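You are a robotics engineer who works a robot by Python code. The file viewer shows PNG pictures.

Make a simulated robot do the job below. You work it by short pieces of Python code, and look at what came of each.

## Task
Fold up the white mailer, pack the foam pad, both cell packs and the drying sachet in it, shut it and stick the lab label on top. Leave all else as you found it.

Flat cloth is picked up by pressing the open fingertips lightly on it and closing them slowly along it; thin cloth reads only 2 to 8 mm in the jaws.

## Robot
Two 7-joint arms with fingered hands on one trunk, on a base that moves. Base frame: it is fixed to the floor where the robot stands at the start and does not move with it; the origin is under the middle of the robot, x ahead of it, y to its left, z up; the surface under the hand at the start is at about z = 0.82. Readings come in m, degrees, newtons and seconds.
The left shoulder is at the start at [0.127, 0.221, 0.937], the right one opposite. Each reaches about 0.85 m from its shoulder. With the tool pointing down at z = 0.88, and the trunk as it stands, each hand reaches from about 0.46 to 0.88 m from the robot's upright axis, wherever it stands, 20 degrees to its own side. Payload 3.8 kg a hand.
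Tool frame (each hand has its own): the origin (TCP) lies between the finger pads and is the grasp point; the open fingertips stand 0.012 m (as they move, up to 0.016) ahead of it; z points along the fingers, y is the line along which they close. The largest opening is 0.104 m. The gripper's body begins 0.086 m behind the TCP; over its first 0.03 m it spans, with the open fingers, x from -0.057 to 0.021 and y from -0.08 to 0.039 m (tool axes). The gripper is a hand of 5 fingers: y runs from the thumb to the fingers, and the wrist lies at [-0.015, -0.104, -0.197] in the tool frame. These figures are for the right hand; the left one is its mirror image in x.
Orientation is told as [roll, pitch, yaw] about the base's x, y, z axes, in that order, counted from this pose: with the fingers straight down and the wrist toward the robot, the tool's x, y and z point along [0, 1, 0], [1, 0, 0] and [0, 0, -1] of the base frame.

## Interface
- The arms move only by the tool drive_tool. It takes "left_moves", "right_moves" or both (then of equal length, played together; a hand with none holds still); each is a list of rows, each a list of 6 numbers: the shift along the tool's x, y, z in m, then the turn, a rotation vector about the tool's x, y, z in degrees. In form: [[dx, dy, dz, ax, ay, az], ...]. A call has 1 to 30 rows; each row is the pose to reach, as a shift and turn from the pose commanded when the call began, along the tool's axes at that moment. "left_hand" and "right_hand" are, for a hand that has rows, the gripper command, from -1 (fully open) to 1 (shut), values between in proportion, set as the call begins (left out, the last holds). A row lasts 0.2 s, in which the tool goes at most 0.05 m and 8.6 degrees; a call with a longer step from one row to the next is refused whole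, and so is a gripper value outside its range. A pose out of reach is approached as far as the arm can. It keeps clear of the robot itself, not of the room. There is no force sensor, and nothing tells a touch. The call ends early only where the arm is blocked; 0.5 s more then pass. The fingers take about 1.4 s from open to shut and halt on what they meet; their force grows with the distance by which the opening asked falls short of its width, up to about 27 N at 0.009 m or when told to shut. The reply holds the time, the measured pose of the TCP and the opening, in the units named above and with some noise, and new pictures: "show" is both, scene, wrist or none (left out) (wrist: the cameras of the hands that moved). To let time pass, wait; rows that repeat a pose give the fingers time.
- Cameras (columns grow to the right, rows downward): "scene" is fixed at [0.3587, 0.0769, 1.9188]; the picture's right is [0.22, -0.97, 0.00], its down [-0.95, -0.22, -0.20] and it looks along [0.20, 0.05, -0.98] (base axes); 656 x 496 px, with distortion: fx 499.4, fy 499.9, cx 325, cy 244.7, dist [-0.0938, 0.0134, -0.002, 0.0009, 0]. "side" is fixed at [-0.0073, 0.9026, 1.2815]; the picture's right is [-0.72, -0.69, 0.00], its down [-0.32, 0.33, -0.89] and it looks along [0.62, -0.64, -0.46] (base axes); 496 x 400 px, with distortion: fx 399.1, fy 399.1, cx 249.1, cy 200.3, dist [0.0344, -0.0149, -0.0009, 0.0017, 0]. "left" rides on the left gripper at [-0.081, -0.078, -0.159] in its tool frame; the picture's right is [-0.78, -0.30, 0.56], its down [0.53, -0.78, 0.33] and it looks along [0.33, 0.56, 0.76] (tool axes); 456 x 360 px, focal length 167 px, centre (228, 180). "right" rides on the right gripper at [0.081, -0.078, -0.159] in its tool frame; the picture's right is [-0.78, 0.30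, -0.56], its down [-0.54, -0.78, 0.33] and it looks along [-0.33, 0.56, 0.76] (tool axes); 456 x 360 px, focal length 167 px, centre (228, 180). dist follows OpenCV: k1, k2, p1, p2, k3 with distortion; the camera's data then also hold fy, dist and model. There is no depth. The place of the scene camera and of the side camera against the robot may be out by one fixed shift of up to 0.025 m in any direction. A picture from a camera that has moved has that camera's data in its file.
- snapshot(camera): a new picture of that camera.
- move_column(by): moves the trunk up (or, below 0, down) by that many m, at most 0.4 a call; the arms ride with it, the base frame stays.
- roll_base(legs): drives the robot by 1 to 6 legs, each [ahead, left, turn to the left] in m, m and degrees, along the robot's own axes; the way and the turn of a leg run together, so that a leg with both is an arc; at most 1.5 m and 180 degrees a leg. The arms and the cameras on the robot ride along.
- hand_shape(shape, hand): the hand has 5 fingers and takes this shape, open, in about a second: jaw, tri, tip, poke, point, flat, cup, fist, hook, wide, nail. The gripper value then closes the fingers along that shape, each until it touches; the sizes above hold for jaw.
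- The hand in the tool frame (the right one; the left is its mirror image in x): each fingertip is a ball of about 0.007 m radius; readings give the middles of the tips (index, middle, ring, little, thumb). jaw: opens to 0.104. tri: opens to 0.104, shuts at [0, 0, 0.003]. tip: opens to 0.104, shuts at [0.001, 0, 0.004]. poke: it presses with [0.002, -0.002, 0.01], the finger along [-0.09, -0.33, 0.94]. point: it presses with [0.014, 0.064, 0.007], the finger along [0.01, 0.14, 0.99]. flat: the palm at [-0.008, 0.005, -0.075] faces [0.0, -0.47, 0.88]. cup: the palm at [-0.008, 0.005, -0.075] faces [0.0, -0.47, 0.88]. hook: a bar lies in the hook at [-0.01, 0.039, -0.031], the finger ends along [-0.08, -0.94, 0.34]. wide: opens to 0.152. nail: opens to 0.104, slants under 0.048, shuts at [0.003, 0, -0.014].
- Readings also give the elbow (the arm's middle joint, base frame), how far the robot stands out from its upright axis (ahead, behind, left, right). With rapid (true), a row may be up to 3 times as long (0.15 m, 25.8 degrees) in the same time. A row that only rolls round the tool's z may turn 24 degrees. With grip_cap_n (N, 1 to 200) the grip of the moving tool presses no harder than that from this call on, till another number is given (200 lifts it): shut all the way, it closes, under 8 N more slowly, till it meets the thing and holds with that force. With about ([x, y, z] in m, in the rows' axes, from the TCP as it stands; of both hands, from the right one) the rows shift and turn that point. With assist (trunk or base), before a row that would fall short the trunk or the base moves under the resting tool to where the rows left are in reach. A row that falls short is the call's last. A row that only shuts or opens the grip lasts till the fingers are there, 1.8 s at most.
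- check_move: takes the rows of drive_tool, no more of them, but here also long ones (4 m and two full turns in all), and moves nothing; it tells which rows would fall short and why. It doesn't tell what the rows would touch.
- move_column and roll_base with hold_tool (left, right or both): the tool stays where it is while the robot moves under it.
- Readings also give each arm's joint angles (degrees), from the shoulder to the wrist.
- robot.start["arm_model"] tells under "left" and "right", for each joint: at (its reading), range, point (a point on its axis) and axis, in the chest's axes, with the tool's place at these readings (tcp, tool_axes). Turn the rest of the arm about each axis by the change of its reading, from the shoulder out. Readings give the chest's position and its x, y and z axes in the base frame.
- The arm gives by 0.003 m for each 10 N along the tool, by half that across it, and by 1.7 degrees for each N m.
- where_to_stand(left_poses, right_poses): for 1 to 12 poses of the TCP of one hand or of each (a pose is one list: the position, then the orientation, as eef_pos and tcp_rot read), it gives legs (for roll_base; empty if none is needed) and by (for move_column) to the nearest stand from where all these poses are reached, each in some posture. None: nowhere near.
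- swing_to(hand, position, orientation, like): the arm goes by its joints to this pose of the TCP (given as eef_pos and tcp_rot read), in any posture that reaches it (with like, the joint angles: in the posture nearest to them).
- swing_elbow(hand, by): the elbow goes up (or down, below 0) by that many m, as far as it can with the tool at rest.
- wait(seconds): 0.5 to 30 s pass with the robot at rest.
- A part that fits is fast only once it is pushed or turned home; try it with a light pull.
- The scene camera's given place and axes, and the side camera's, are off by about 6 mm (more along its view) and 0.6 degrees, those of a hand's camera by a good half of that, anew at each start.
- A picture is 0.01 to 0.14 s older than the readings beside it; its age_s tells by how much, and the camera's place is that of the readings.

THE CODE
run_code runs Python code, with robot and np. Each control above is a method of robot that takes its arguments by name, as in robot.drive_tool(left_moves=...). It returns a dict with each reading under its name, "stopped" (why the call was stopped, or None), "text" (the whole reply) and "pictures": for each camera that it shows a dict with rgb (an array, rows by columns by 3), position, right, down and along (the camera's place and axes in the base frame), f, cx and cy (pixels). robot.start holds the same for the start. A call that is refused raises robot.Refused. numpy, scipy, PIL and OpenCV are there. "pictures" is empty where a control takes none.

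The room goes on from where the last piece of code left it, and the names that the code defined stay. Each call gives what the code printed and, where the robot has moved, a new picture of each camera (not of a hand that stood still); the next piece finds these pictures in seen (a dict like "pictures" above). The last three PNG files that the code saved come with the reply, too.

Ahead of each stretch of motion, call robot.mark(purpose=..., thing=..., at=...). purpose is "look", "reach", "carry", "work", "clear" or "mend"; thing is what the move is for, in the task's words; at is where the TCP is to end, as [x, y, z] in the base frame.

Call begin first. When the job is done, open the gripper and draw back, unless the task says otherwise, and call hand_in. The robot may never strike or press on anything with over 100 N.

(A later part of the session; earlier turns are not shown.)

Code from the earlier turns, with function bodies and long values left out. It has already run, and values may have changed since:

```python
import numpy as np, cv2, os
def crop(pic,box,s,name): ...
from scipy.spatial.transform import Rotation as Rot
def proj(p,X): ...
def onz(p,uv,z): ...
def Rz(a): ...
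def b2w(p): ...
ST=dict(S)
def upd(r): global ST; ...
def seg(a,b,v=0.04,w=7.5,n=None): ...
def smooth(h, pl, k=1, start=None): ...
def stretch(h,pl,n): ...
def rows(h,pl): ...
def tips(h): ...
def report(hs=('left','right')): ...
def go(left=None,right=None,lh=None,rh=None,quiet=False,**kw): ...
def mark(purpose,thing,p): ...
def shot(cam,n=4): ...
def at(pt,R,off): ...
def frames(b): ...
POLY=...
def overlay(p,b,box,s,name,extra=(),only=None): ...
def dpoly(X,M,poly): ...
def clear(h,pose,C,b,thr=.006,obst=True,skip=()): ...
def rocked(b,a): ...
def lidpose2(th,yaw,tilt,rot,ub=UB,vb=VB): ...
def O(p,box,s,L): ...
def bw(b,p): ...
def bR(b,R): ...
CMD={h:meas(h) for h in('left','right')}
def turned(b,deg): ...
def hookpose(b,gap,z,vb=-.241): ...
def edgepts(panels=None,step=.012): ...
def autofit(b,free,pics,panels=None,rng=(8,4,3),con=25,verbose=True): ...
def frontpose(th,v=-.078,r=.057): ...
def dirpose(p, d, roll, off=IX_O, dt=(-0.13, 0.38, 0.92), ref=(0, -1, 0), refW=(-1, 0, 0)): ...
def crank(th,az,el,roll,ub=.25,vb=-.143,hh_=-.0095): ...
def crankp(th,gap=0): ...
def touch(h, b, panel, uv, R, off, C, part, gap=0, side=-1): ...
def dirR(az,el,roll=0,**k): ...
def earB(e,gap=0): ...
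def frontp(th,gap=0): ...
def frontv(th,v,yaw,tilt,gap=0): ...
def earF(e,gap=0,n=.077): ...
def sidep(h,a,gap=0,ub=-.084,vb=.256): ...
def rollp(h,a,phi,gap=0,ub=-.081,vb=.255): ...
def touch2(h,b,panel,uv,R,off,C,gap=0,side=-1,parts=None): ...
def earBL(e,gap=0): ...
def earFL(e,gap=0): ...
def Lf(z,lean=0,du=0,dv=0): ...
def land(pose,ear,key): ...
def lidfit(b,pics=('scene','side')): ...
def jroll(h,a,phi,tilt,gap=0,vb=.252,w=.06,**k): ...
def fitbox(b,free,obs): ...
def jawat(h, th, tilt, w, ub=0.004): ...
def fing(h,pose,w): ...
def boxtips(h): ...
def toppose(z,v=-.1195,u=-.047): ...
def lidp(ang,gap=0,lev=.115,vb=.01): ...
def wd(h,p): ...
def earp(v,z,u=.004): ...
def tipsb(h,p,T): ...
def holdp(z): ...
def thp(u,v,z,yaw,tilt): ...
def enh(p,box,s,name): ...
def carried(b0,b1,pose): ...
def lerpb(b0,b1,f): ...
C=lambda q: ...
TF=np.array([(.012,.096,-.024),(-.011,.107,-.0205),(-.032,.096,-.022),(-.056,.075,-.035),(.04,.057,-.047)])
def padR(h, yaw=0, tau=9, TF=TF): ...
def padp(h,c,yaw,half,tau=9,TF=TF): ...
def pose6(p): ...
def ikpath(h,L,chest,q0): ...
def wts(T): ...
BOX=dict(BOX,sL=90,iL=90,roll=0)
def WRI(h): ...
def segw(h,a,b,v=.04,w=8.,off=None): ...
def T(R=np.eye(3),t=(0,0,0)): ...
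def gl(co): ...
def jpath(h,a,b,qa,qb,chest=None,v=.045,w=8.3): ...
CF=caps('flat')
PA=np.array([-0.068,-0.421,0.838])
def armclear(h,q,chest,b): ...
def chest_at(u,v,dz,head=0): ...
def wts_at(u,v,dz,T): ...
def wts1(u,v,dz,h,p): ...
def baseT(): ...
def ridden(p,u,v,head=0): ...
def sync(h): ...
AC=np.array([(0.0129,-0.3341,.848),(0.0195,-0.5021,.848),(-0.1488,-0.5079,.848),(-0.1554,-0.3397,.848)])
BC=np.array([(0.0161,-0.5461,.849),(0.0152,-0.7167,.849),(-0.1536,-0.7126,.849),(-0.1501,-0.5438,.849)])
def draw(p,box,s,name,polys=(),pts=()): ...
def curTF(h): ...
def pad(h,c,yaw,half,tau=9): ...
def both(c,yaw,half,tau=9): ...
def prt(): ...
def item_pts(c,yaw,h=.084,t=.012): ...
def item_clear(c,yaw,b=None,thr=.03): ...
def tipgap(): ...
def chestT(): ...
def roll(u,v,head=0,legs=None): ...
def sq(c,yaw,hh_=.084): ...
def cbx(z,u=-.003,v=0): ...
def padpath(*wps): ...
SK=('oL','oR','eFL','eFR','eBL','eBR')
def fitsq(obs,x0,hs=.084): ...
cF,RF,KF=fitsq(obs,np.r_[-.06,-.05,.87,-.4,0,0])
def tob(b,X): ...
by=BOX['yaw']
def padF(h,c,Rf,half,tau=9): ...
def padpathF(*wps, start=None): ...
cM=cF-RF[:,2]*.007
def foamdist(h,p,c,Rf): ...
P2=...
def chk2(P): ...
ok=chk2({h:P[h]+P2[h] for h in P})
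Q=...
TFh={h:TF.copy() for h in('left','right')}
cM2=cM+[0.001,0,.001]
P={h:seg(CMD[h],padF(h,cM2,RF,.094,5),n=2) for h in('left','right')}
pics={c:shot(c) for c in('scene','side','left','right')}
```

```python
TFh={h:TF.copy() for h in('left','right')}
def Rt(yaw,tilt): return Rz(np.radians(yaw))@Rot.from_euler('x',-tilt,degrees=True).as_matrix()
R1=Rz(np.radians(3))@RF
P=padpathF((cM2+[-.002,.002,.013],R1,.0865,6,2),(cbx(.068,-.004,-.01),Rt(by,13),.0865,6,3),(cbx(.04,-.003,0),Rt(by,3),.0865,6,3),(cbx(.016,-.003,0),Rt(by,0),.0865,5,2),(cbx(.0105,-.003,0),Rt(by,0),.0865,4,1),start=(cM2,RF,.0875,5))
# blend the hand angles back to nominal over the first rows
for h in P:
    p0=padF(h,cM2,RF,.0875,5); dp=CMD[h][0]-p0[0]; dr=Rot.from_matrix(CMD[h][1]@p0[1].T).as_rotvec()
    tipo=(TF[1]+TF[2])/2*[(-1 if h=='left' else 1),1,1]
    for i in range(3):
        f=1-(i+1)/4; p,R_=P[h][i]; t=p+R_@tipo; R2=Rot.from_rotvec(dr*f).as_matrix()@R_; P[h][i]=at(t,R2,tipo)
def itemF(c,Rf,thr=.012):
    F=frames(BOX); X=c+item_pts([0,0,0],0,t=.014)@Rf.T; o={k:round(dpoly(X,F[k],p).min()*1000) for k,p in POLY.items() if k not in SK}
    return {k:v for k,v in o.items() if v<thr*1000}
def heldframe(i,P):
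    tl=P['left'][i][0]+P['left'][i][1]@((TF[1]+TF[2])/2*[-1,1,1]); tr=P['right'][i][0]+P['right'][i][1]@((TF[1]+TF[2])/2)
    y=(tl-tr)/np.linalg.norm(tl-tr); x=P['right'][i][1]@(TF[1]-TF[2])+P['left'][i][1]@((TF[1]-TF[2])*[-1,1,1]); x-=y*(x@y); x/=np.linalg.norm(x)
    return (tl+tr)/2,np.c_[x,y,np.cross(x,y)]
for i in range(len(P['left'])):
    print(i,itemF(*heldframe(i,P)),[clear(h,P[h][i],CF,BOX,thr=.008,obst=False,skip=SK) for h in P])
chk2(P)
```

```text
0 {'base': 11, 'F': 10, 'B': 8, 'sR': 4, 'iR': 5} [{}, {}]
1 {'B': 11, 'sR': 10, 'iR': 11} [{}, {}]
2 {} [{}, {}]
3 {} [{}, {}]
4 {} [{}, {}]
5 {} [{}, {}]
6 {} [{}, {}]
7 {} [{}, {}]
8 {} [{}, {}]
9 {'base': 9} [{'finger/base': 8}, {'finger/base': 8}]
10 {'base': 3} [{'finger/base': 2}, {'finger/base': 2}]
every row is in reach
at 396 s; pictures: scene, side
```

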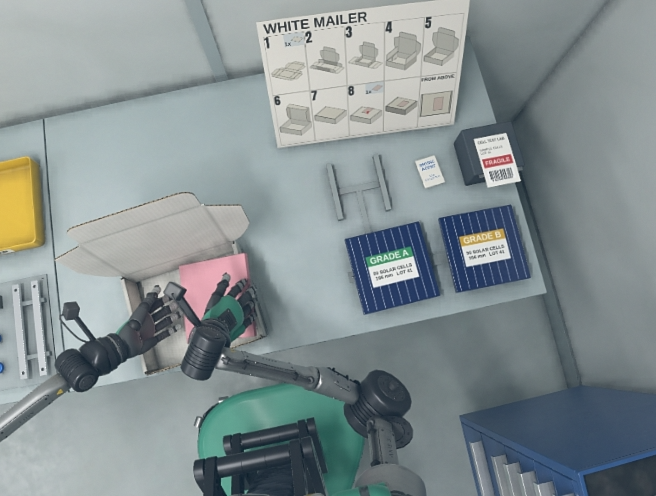

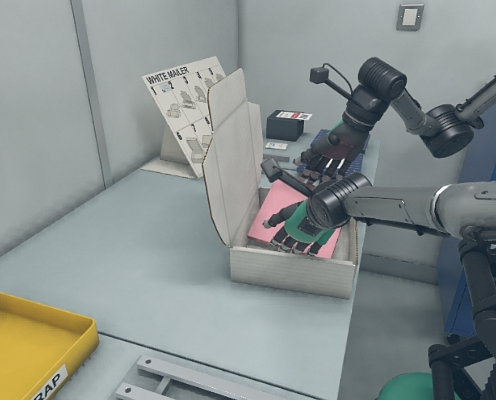

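```python
mark('mend','foam pad',P['right'][-1][0])
P={h:stretch(h,P[h],14) for h in P}
go(P['left'],P['right']); prt(); print(tipgap())
print(boxtips('left')[:4].tolist()); print(boxtips('right')[:4].tolist())
pics={c:shot(c) for c in('scene','side','left','right')}
cz=np.mean([tips(h)[1:3].mean(0) for h in('left','right')],0); Q=sq(cz+[0,0,.006],by)
rim=[bw(BOX,np.array(x)) for x in[(.1015,.1165,.07),(.1015,-.1165,.07),(-.105,-.1165,.07),(-.105,.1165,.07)]]
draw(pics['scene'],(110,220,320,390),4.5,'/tmp/a.png',[Q,rim])
draw(pics['right'],(100,40,330,290),3.5,'/tmp/b.png',[Q,rim],tips('left'))
for hf,tau in((.101,1),(.103,0),(.105,-1)):
    print(hf,tau,[clear(h,pad(h,cbx(.012),by,hf,tau),CF,BOX,thr=.012,obst=False,skip=SK) for h in('left','right')])
```

```text
t 399.1
left at [-0.0919  0.0261  0.9064] off mm [ 1.   2.9 -0.4] deg [0.9 0.3 0.3] w 0.0961 q [84.1, 58.6, -107.1, 123.8, -127.0, 47.3, -17.1] elb [-0.32  0.41  1.19]
   tips tool [-0.0118, 0.0965, -0.024] [-0.0415, 0.057, -0.0466] W [[-0.0529, 0.0999, 0.8511], [-0.0437, 0.0955, 0.9045]]
right at [-0.0887 -0.0076  0.9057] off mm [ 1.  -2.4 -1.1] deg [-0.7 -0.2 -0.3] w 0.0 q [21.4, 17.3, -36.3, 112.7, 31.5, -85.8, 117.0] elb [-0.38 -0.34  0.97]
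   tips tool [0.0118, 0.0936, -0.0222] [0.0407, 0.0576, -0.0473] W [[-0.0352, -0.0676, 0.8516], [-0.0267, -0.0655, 0.9034]]
left [[-0.0529, 0.0999, 0.8511], [-0.0705, 0.1001, 0.8328], [-0.0935, 0.1021, 0.8327], [-0.1244, 0.1001, 0.8468]] 
    defl [[0.8, 1.5, -1.0], [-0.6, -1.8, 1.9], [-0.3, 1.2, -1.8], [-0.5, 0.4, -1.3]]
right [[-0.0352, -0.0676, 0.8516], [-0.049, -0.0789, 0.8305], [-0.0724, -0.0812, 0.8318], [-0.1033, -0.0837, 0.846]] 
    defl [[0.8, -1.4, 0.8], [-0.5, 2.2, -1.0], [0.3, 1.1, -1.5], [0.5, -1.2, 1.0]]
[0.1803 0.1844]
[[0.0259, 0.086, 0.0296], [0.0085, 0.0882, 0.0113], [-0.0142, 0.0927, 0.0112], [-0.0451, 0.0942, 0.0253]]
[[0.0246, -0.0824, 0.0301], [0.0096, -0.0921, 0.009], [-0.0139, -0.0917, 0.0103], [-0.0449, -0.0908, 0.0245]]
0.101 1 [{'finger/base': 4, 'palm/sL': 9, 'finger/sL': 3, 'palm/iL': 10, 'finger/iL': 2}, {'finger/base': 4, 'palm/sR': 9, 'finger/sR': 3, 'palm/iR': 10, 'finger/iR': 2}]
0.103 0 [{'finger/base': 4, 'palm/sL': 9, 'finger/sL': 2, 'palm/iL': 9, 'finger/iL': 1}, {'finger/base': 4, 'palm/sR': 9, 'finger/sR': 2, 'palm/iR': 9, 'finger/iR': 1}]
0.105 -1 [{'finger/base': 4, 'palm/sL': 9, 'finger/sL': 1, 'palm/iL': 9, 'finger/iL': 0}, {'finger/base': 4, 'palm/sR': 9, 'finger/sR': 1, 'palm/iR': 9, 'finger/iR': 0}]
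at 399 s; pictures: scene, right, left, side, a.png, b.png
```

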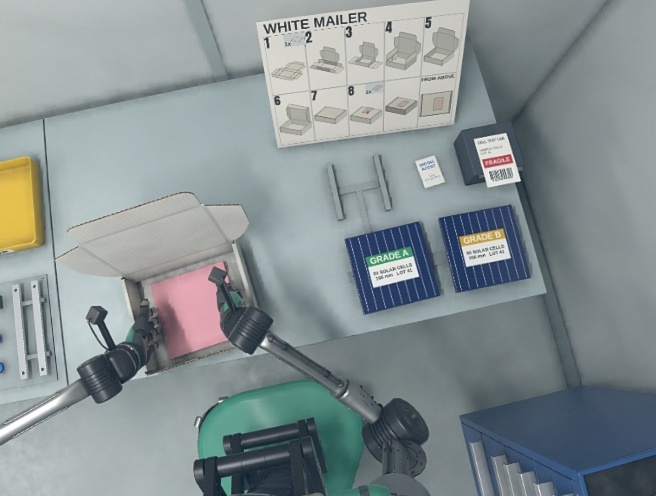

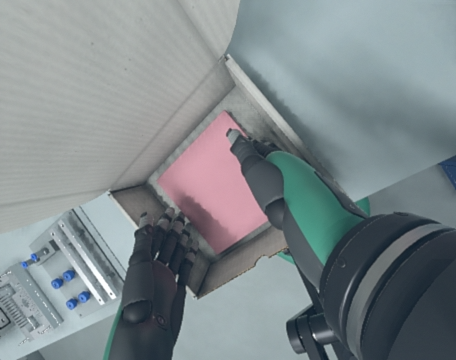

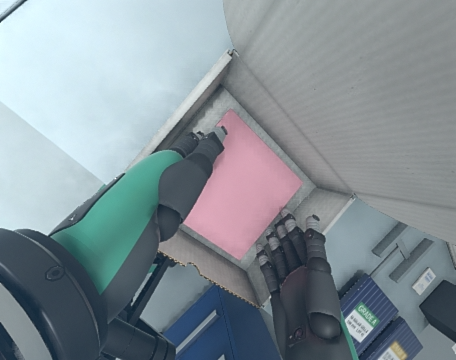

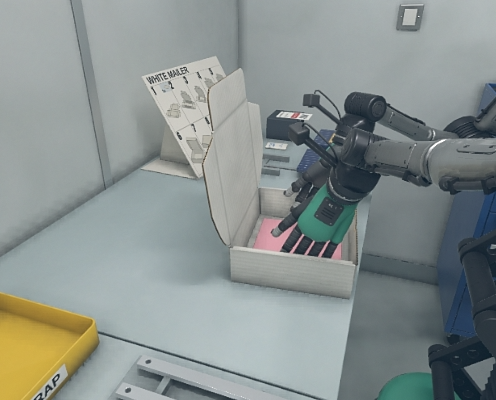

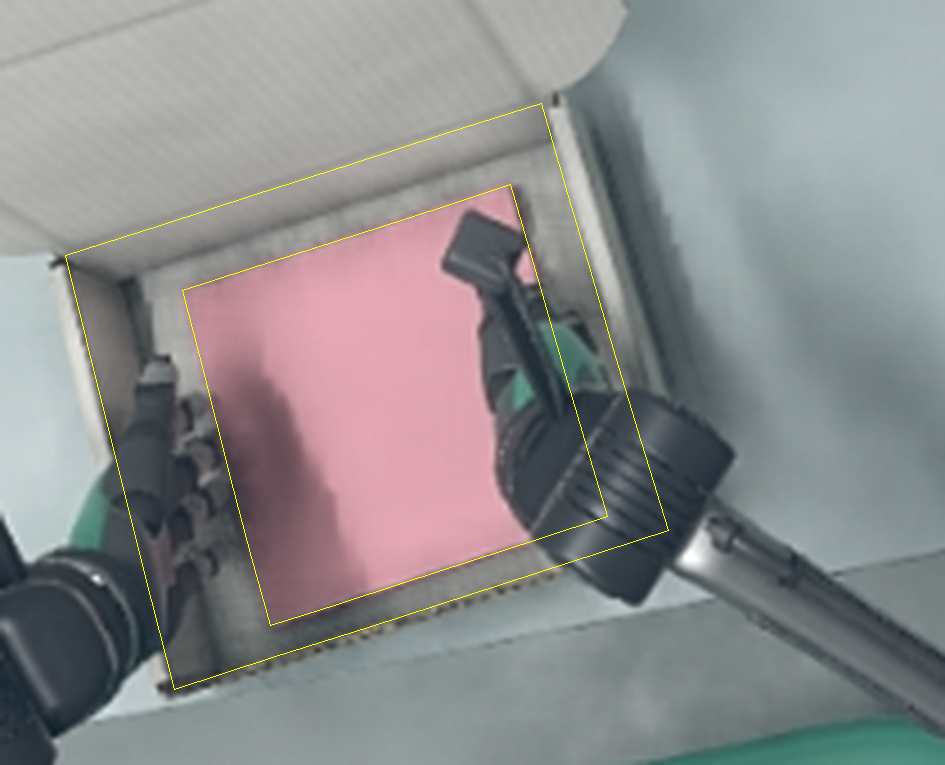

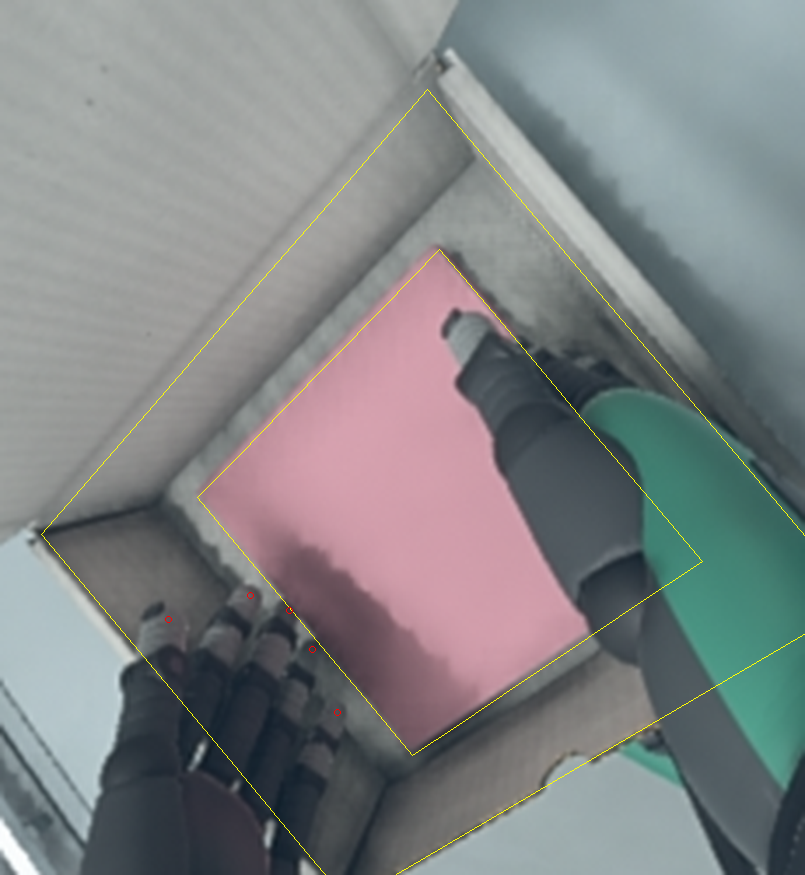

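```python
def padw(h,c,yaw,half,tau,tw):
    s=1 if h=='left' else -1; p,R=pad(h,c,yaw,half,tau); o=(TF[1]+TF[2])/2*[-s,1,1]
    return at(p+R@o,Rz(np.radians(s*tw))@R,o)
def padpath(*wps):
    P={h:[] for h in('left','right')}; cur={h:CMD[h] for h in P}
    for wp in wps:
        c,yaw,half,n=wp[:4]; tau=wp[4] if len(wp)>4 else 9; tw=wp[5] if len(wp)>5 else 0
        for h in P:
            P[h]+=seg(cur[h],padw(h,c,yaw,half,tau,tw),n=n); cur[h]=P[h][-1]
    return P
P=padpath((cbx(.0105),by,.093,1,3),(cbx(.012),by,.103,2,0,5))
print([clear(h,P[h][-1],CF,BOX,thr=.012,obst=False,skip=SK) for h in P])
mark('clear','foam pad',P['right'][-1][0])
go(P['left'],P['right']); prt(); print(tipgap())
print(boxtips('left')[:4].tolist()); print(boxtips('right')[:4].tolist())
```

```text
[{'finger/base': 4, 'palm/sL': 11, 'finger/sL': 7, 'palm/iL': 12, 'finger/iL': 4}, {'finger/base': 4, 'palm/sR': 11, 'finger/sR': 6, 'palm/iR': 12, 'finger/iR': 4}]
t 400.3
left at [-0.0853  0.0333  0.9054] off mm [ 2.  -0.6  2.3] deg [-0.2  0.1 -0. ] w 0.0961 q [83.7, 57.0, -106.5, 123.6, -129.4, 52.6, -11.4] elb [-0.31  0.41  1.19]
   tips tool [-0.0118, 0.0965, -0.024] [-0.0415, 0.057, -0.0466] W [[-0.0528, 0.1128, 0.8538], [-0.0429, 0.1064, 0.9068]]
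right at [-0.0816 -0.0141  0.9022] off mm [ 0.2  0.3 -0.9] deg [ 0.1 -0.2 -0. ] w 0.0 q [22.2, 17.0, -38.2, 112.6, 26.5, -87.7, 122.2] elb [-0.38 -0.34  0.97]
   tips tool [0.0118, 0.0936, -0.0222] [0.0407, 0.0576, -0.0473] W [[-0.0331, -0.0812, 0.8519], [-0.0245, -0.0769, 0.9036]]
left [[-0.0528, 0.1128, 0.8538], [-0.0679, 0.117, 0.8352], [-0.0933, 0.1127, 0.8356], [-0.1241, 0.1074, 0.8497]] 
    defl [[0.8, 1.5, -1.0], [1.8, 2.0, -0.7], [-0.1, 1.4, -1.8], [-0.5, 0.4, -1.3]]
right [[-0.0331, -0.0812, 0.8519], [-0.0485, -0.0896, 0.8317], [-0.0718, -0.093, 0.8313], [-0.1019, -0.093, 0.8454]] 
    defl [[0.8, -1.4, 0.8], [-0.6, 0.0, 1.1], [-0.8, 2.0, -0.9], [0.1, 0.5, 0.9]]
[0.2075 0.2069]
[[0.0275, 0.0988, 0.0323], [0.013, 0.1046, 0.0137], [-0.0128, 0.1033, 0.0141], [-0.044, 0.1014, 0.0282]]
[[0.0252, -0.0962, 0.0304], [0.0089, -0.1028, 0.0102], [-0.0145, -0.1035, 0.0098], [-0.0445, -0.1002, 0.0239]]
at 400 s; pictures: scene, right, left, side
```

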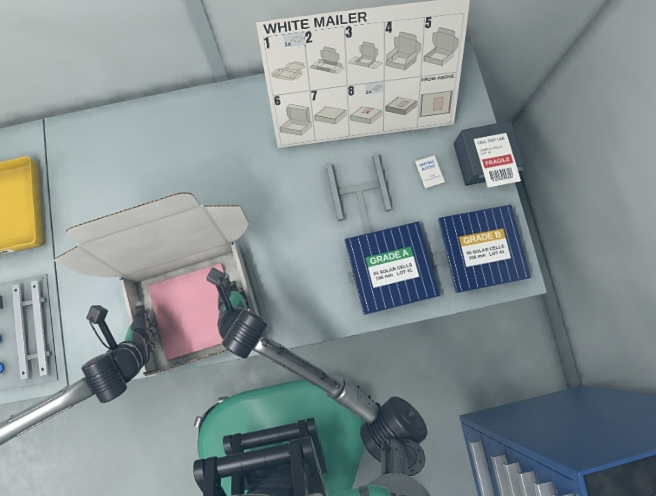

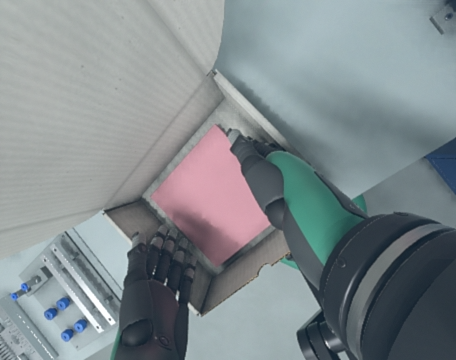

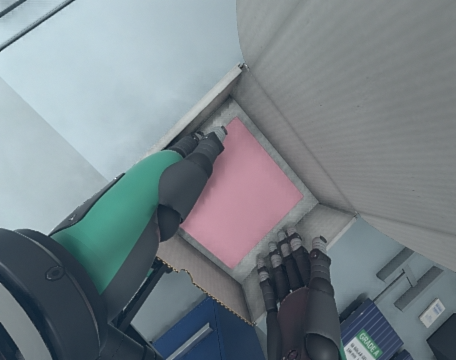

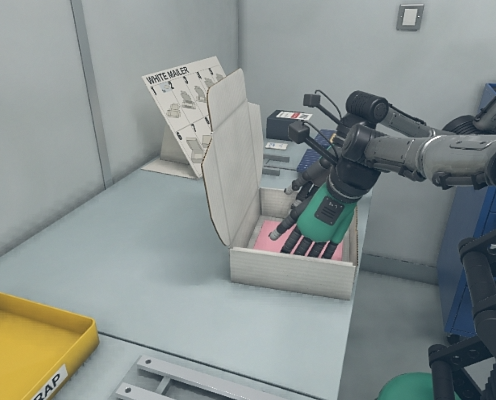

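```python
P=padpath((cbx(.04),by,.100,2,0,5),(cbx(.104),by,.099,2,3,3),(np.array([-.075,-.13,.93]),3,.103,4,9))
for h in P: P[h]=P[h][:3]+smooth(h,P[h][3:],1,start=P[h][2])
mark('clear','foam pad',P['right'][-1][0])
ok=go(P['left'],P['right']); prt()
pics={c:shot(c) for c in('scene','side','left','right')}
B2=autofit(dict(BOX),['u','v','yaw','lid','dR','dL'],[pics['scene'],pics['side'],pics['left']])
overlay(pics['scene'],B2,(40,170,290,390),4,'/tmp/a.png')
overlay(pics['side'],B2,(180,50,380,310),3.5,'/tmp/b.png')
```

```text
t 402.6
left at [-0.096  -0.0933  1.0114] off mm [0.4 0.2 0.6] deg [ 0.2  0.4 -0.1] w 0.0961 q [91.0, 42.4, -97.7, 123.1, -116.5, 55.0, -9.7] elb [-0.26  0.35  1.22]
   tips tool [-0.0118, 0.0965, -0.024] [-0.0415, 0.057, -0.0466] W [[-0.0521, -0.0282, 0.9494], [-0.0433, -0.0278, 1.003]]
right at [-0.0912 -0.17    1.0096] off mm [ 1.3 -1.5 -1.2] deg [-0.1 -0.1 -0.2] w 0.0 q [14.4, 29.2, -4.7, 125.7, 55.6, -97.9, 108.8] elb [-0.41 -0.41  0.99]
   tips tool [0.0118, 0.0936, -0.0222] [0.0407, 0.0576, -0.0473] W [[-0.0416, -0.2276, 0.9494], [-0.0327, -0.231, 1.0011]]
left [[-0.0521, -0.0282, 0.9494], [-0.0685, -0.0275, 0.9306], [-0.0921, -0.0251, 0.9304], [-0.1233, -0.0237, 0.9445]] 
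    defl [[0.8, 1.5, -1.0], [0.2, -0.6, 1.3], [-0.1, 1.4, -1.8], [-0.5, 0.4, -1.3]]
right [[-0.0416, -0.2276, 0.9494], [-0.057, -0.2331, 0.9283], [-0.0792, -0.2363, 0.9296], [-0.1102, -0.2399, 0.9415]] 
    defl [[0.8, -1.4, 0.8], [-0.6, 0.0, 1.1], [1.1, 0.4, -1.2], [0.1, 0.5, 0.9]]
{'u': -0.0712, 'v': 0.0124, 'yaw': 6.0978, 'lid': -4.5316, 'dR': 8.7572, 'dL': -0.6158} n [213, 175, 61] med 0.73
at 403 s; pictures: scene, right, left, side, a.png, b.png
```

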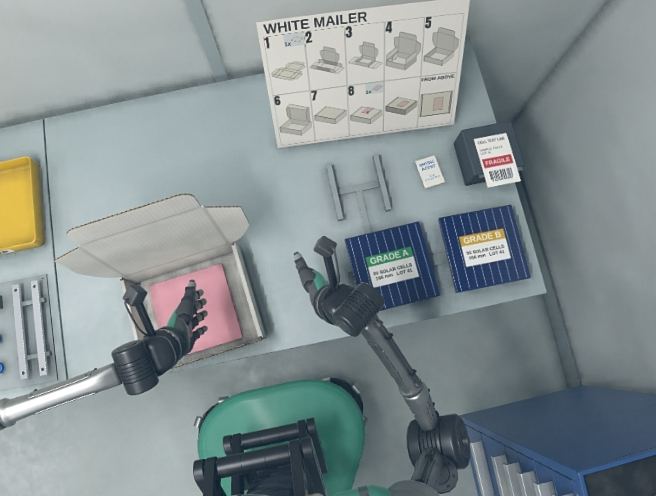

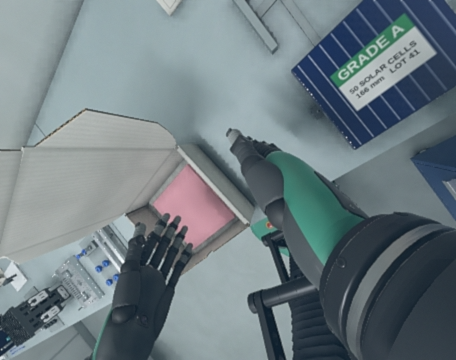

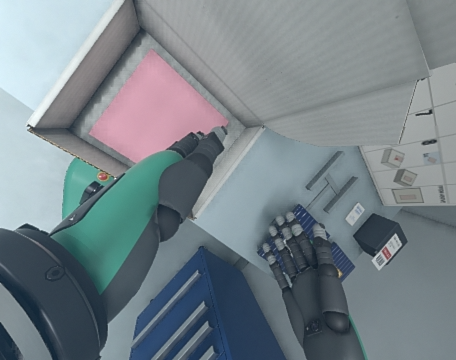

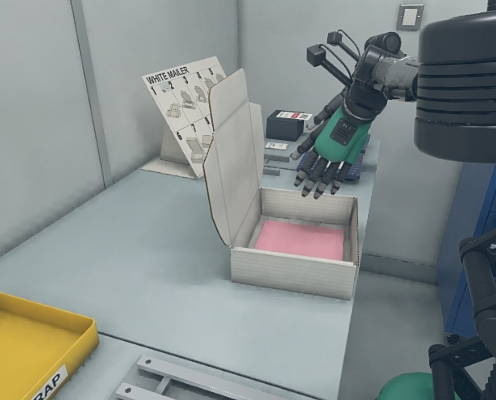

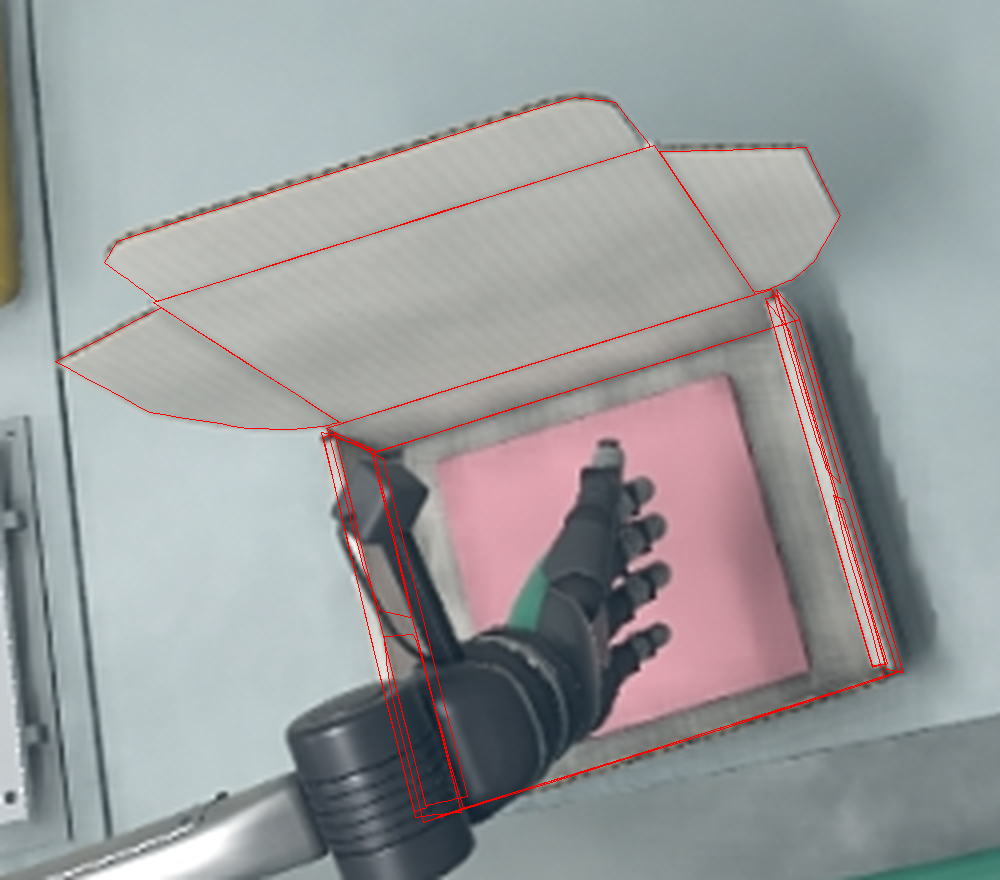

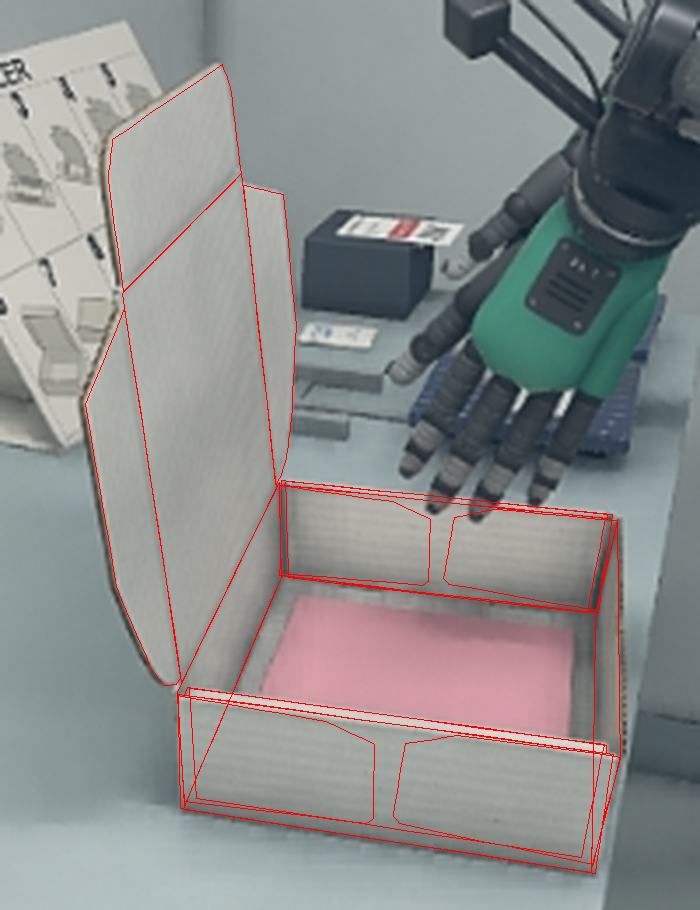

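```python
BOX.update(B2); by=BOX['yaw']
picsX=pics
mark('reach','cell pack A',pad('right',PA,2,.1)[0])
rr=roll(-.52,-.28,0)
for h in('left','right'): CMD[h]=(sync(h)[0],CMD[h][1])
pics={c:shot(c) for c in('scene','side','left','right')}
draw(pics['right'],(150,0,456,260),3.6,'/tmp/a.png',[AC,BC],tips('left'))
draw(pics['left'],(150,60,400,300),4.2,'/tmp/b.png',[AC,BC],tips('right'))
draw(pics['side'],(255,115,385,195),9,'/tmp/c.png',[AC,BC,AC-[0,0,.012]])
```

```text
stopped None stand [-0.5181 -0.2859  0.    ] 0.1 t 405.0
left at [-0.0968 -0.3313  1.0118] off mm [1.4 0.6 1. ] deg [0.2 0.4 0. ] w 0.0961 q [91.0, 42.4, -97.7, 123.2, -116.5, 55.0, -9.7] elb [-0.26  0.12  1.22]
   tips tool [-0.0118, 0.0965, -0.024] [-0.0415, 0.057, -0.0466] W [[-0.053, -0.266, 0.9498], [-0.0443, -0.2656, 1.0034]]
right at [-0.0916 -0.4092  1.0092] off mm [ 2.5 -2.3 -1.6] deg [-0.  -0.1 -0.4] w 0.0 q [14.5, 29.2, -4.7, 125.7, 55.6, -98.0, 108.8] elb [-0.41 -0.65  0.99]
   tips tool [0.0118, 0.0936, -0.0222] [0.0407, 0.0576, -0.0473] W [[-0.0421, -0.4667, 0.9489], [-0.0332, -0.4703, 1.0006]]
left n 35 res 0.0011 dp [1.9 0.8 0.9] dR [0.21 0.35 0.08]
right n 35 res 0.001 dp [ 2.8 -0.2 -0.4] dR [-0.19 -0.06 -0.09]
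at 405 s; pictures: scene, right, left, side, a.png, b.png, c.png
```

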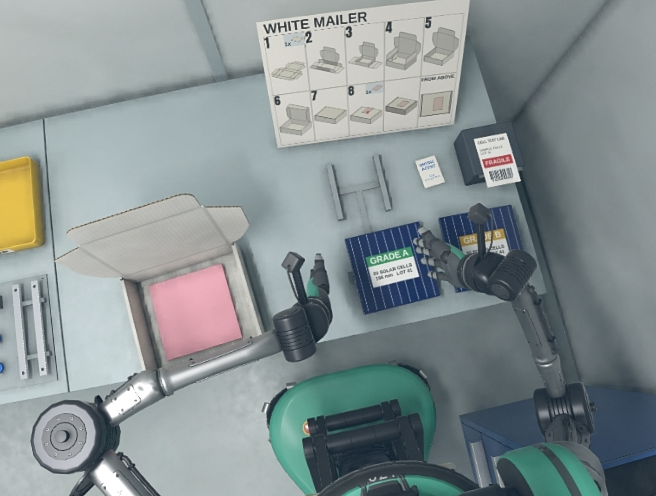

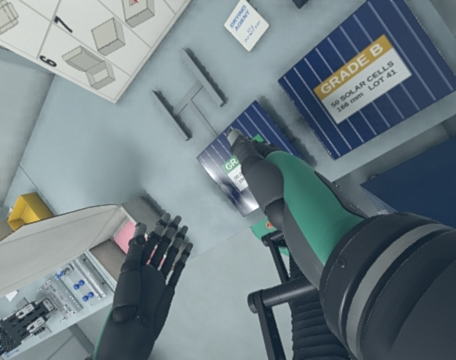

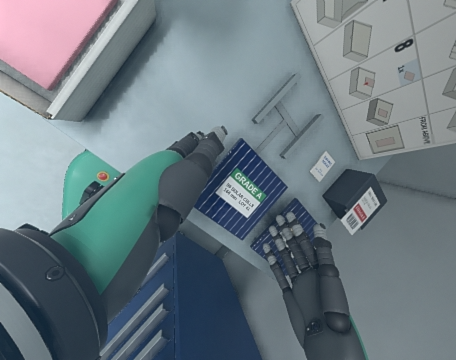

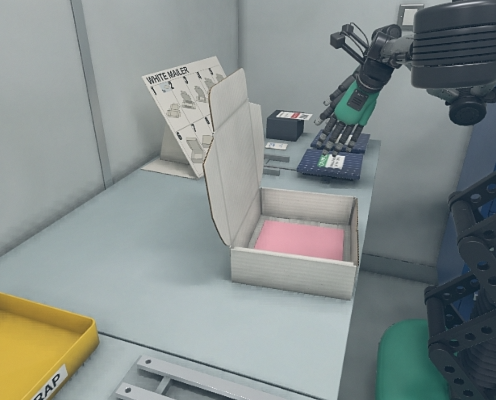

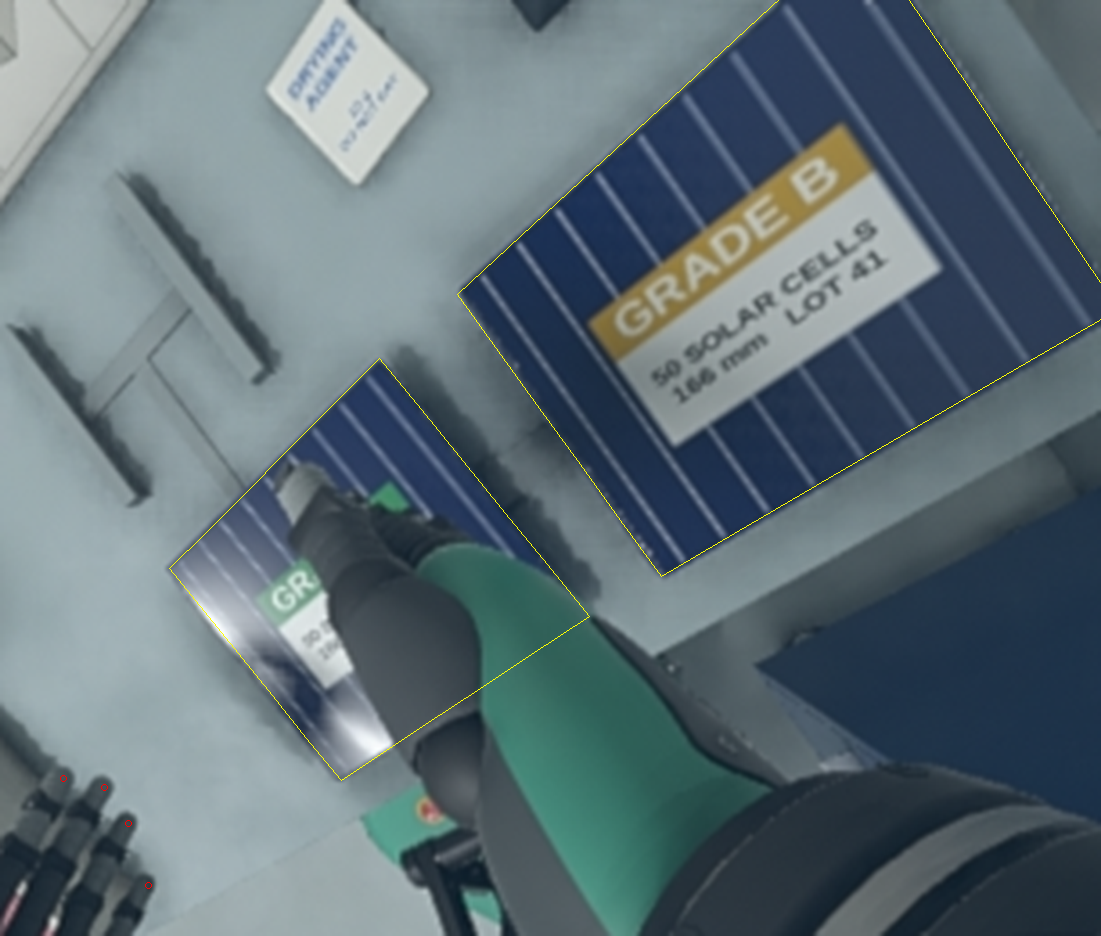

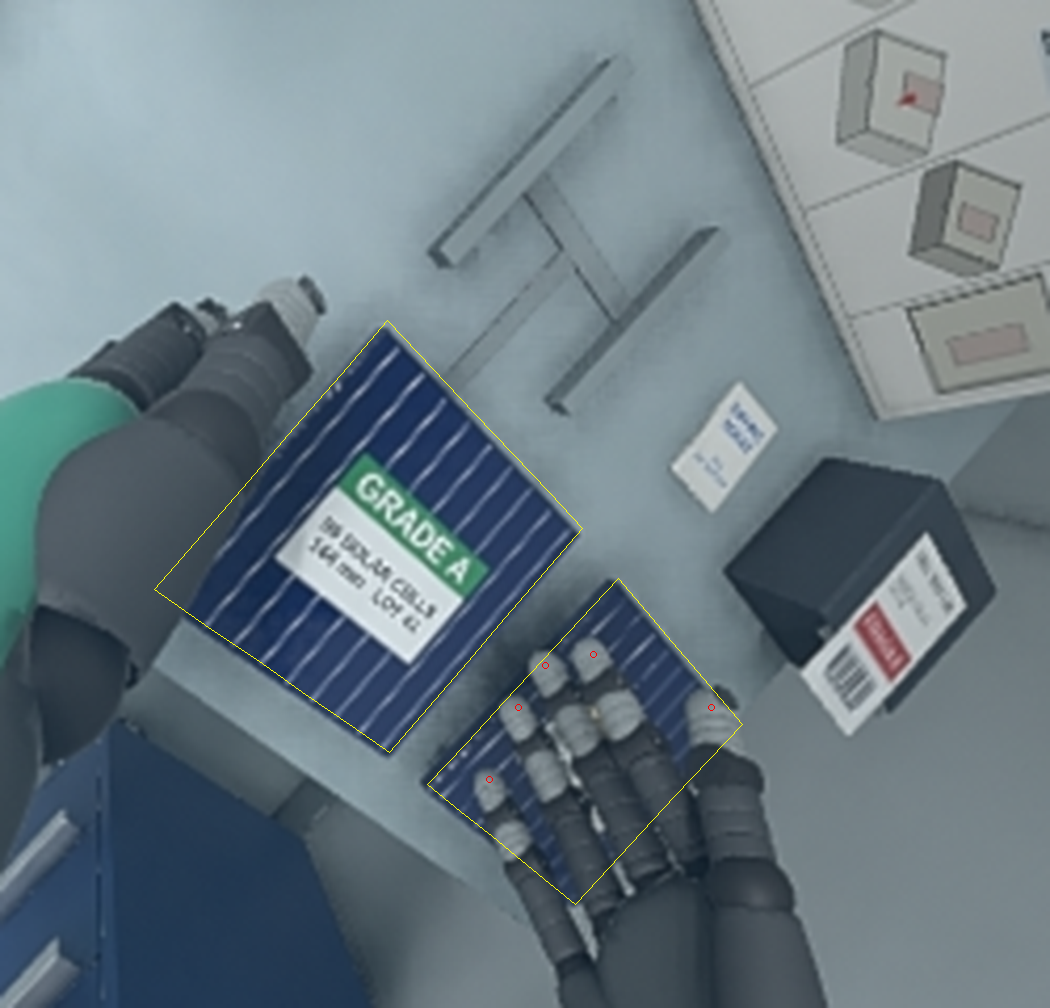

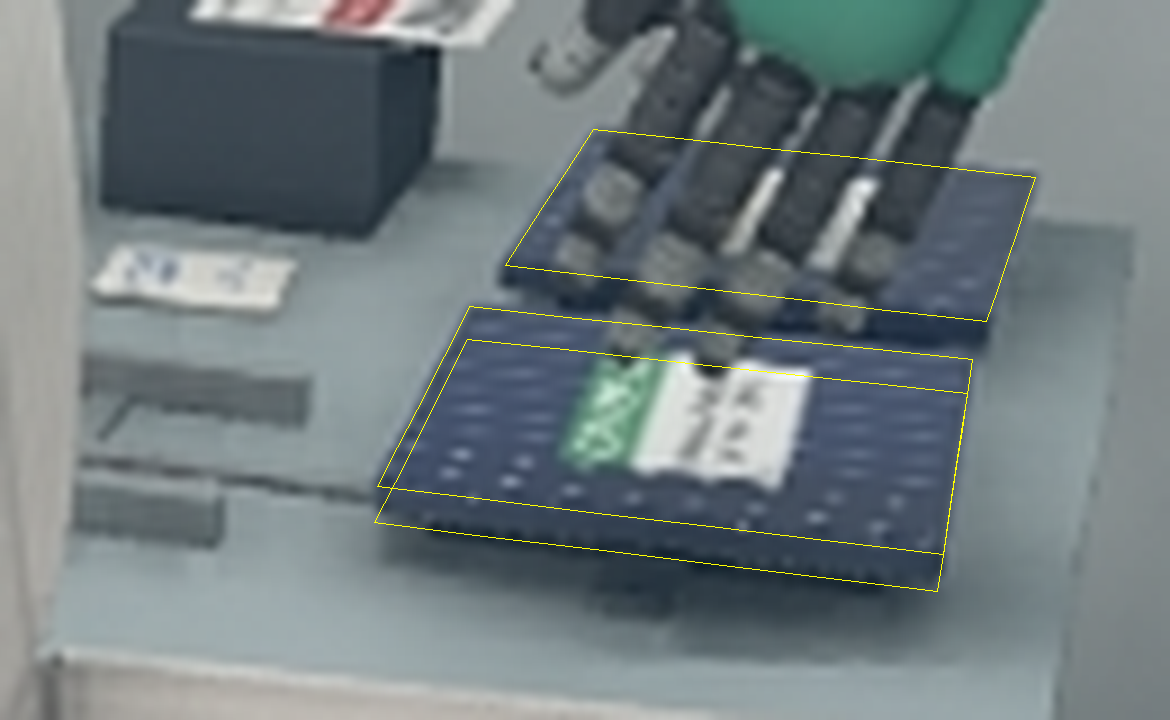

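```python
el=b2w(ST['right_elbow']); print(el,proj(pics['scene'],el))
for z in(.6,.7,.8,.9,.96): print(z,onz(pics['scene'],(461,414),z).round(3),onz(pics['scene'],(582,385),z).round(3))
crop(pics['scene'],(420,330,656,496),5,'/tmp/a.png')
crop(pics['side'],(380,90,496,400),3.5,'/tmp/b.png')
crop(picsX['side'],(380,90,496,400),3.5,'/tmp/c.png')
```

```text
[-0.41443333 -0.6450419   0.988     ] [[563.59507208 412.18821707]]
0.6 [[-0.442 -0.55   0.6  ]] [[-0.443 -0.882  0.6  ]]
0.7 [[-0.424 -0.527  0.7  ]] [[-0.426 -0.833  0.7  ]]
0.8 [[-0.407 -0.503  0.8  ]] [[-0.409 -0.784  0.8  ]]
0.9 [[-0.39 -0.48  0.9 ]] [[-0.391 -0.736  0.9  ]]
0.96 [[-0.379 -0.466  0.96 ]] [[-0.381 -0.706  0.96 ]]
at 405 s; pictures: a.png, b.png, c.png
```

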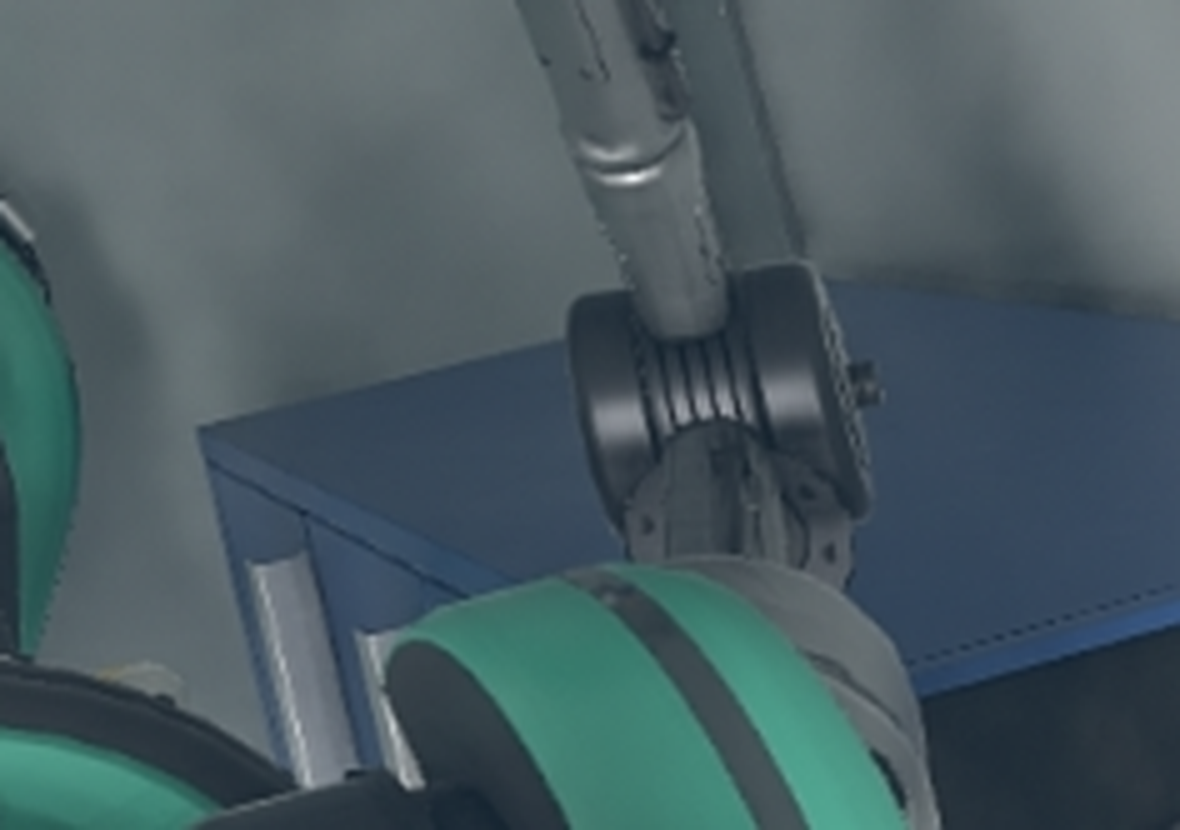

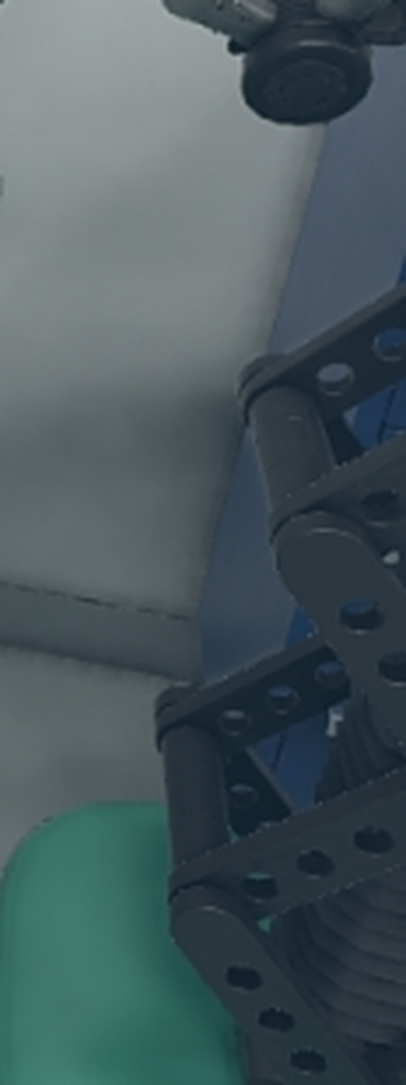

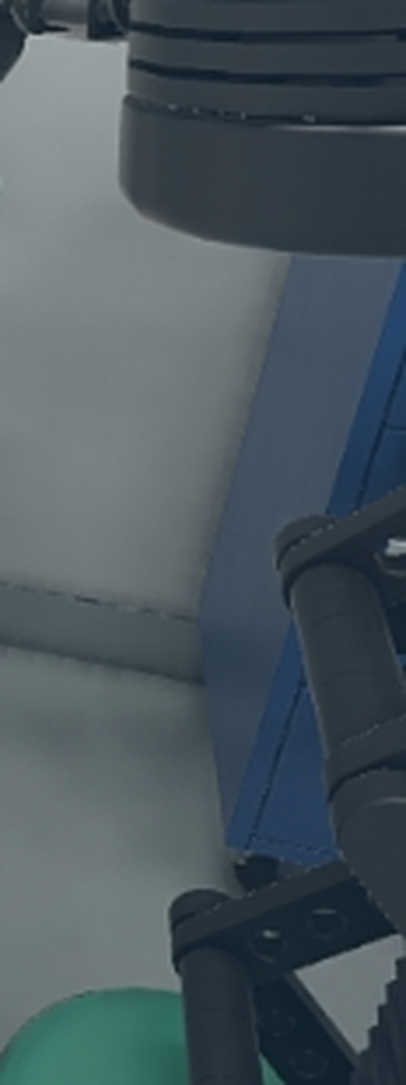

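```python
PA=np.array([-0.0682,-0.421,0.8392]); AY=2.1
P=padpath((PA+[0,0,.04],AY,.103,3),(PA,AY,.100,3))
for h in P: P[h]=smooth(h,P[h],1)
for h in P: print([clear(h,p,CF,BOX,thr=.009) for p in P[h]])
if chk2(P):
    mark('reach','cell pack A',P['right'][-1][0])
    go(P['left'],P['right']); prt(); print(tipgap())
    pics={c:shot(c) for c in('side','left','right')}
    draw(pics['right'],(110,40,360,290),4,'/tmp/a.png',[AC],tips('left'))
    draw(pics['left'],(120,40,370,290),4,'/tmp/b.png',[AC],tips('right'))
    draw(pics['side'],(275,115,385,200),9,'/tmp/c.png',[AC,AC-[0,0,.012]],tips('left'))
```

```text
[{}, {}, {}, {}, {'finger/A': 4}, {'finger/A': 3}]
[{}, {}, {}, {}, {'finger/A': 6}, {'finger/A': 4}]
every row is in reach
t 406.6
left at [-0.0895 -0.3853  0.9189] off mm [-0.5  1.9 -1.1] deg [0.2 0.6 0.1] w 0.0961 q [80.2, 29.3, -101.9, 110.2, -130.0, 50.1, -4.5] elb [-0.24  0.05  1.17]
   tips tool [-0.0118, 0.0965, -0.024] [-0.0415, 0.057, -0.0466] W [[-0.0449, -0.3207, 0.8567], [-0.036, -0.3204, 0.9103]]
right at [-0.0869 -0.4564  0.9186] off mm [-0.4 -0.1 -1.4] deg [ 0.1 -0.1 -0.2] w 0.0 q [2.5, 30.2, 0.4, 117.2, 54.9, -85.9, 94.6] elb [-0.46 -0.65  0.98]
   tips tool [0.0118, 0.0936, -0.0222] [0.0407, 0.0576, -0.0473] W [[-0.0381, -0.5144, 0.8581], [-0.0293, -0.5182, 0.9098]]
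left [[-0.0449, -0.3207, 0.8567], [-0.0613, -0.3199, 0.838], [-0.0849, -0.3171, 0.8379], [-0.1161, -0.3154, 0.852]] 
    defl [[0.8, 1.5, -1.0], [0.2, -0.6, 1.3], [-0.1, 1.4, -1.8], [-0.5, 0.4, -1.3]]
right [[-0.0381, -0.5144, 0.8581], [-0.0536, -0.5196, 0.8369], [-0.0758, -0.5224, 0.8383], [-0.1069, -0.5256, 0.8502]] 
    defl [[0.8, -1.4, 0.8], [-0.6, 0.0, 1.1], [1.1, 0.4, -1.2], [0.1, 0.5, 0.9]]
[0.1999 0.2055]
at 407 s; pictures: scene, right, left, side, a.png, b.png, c.png
```

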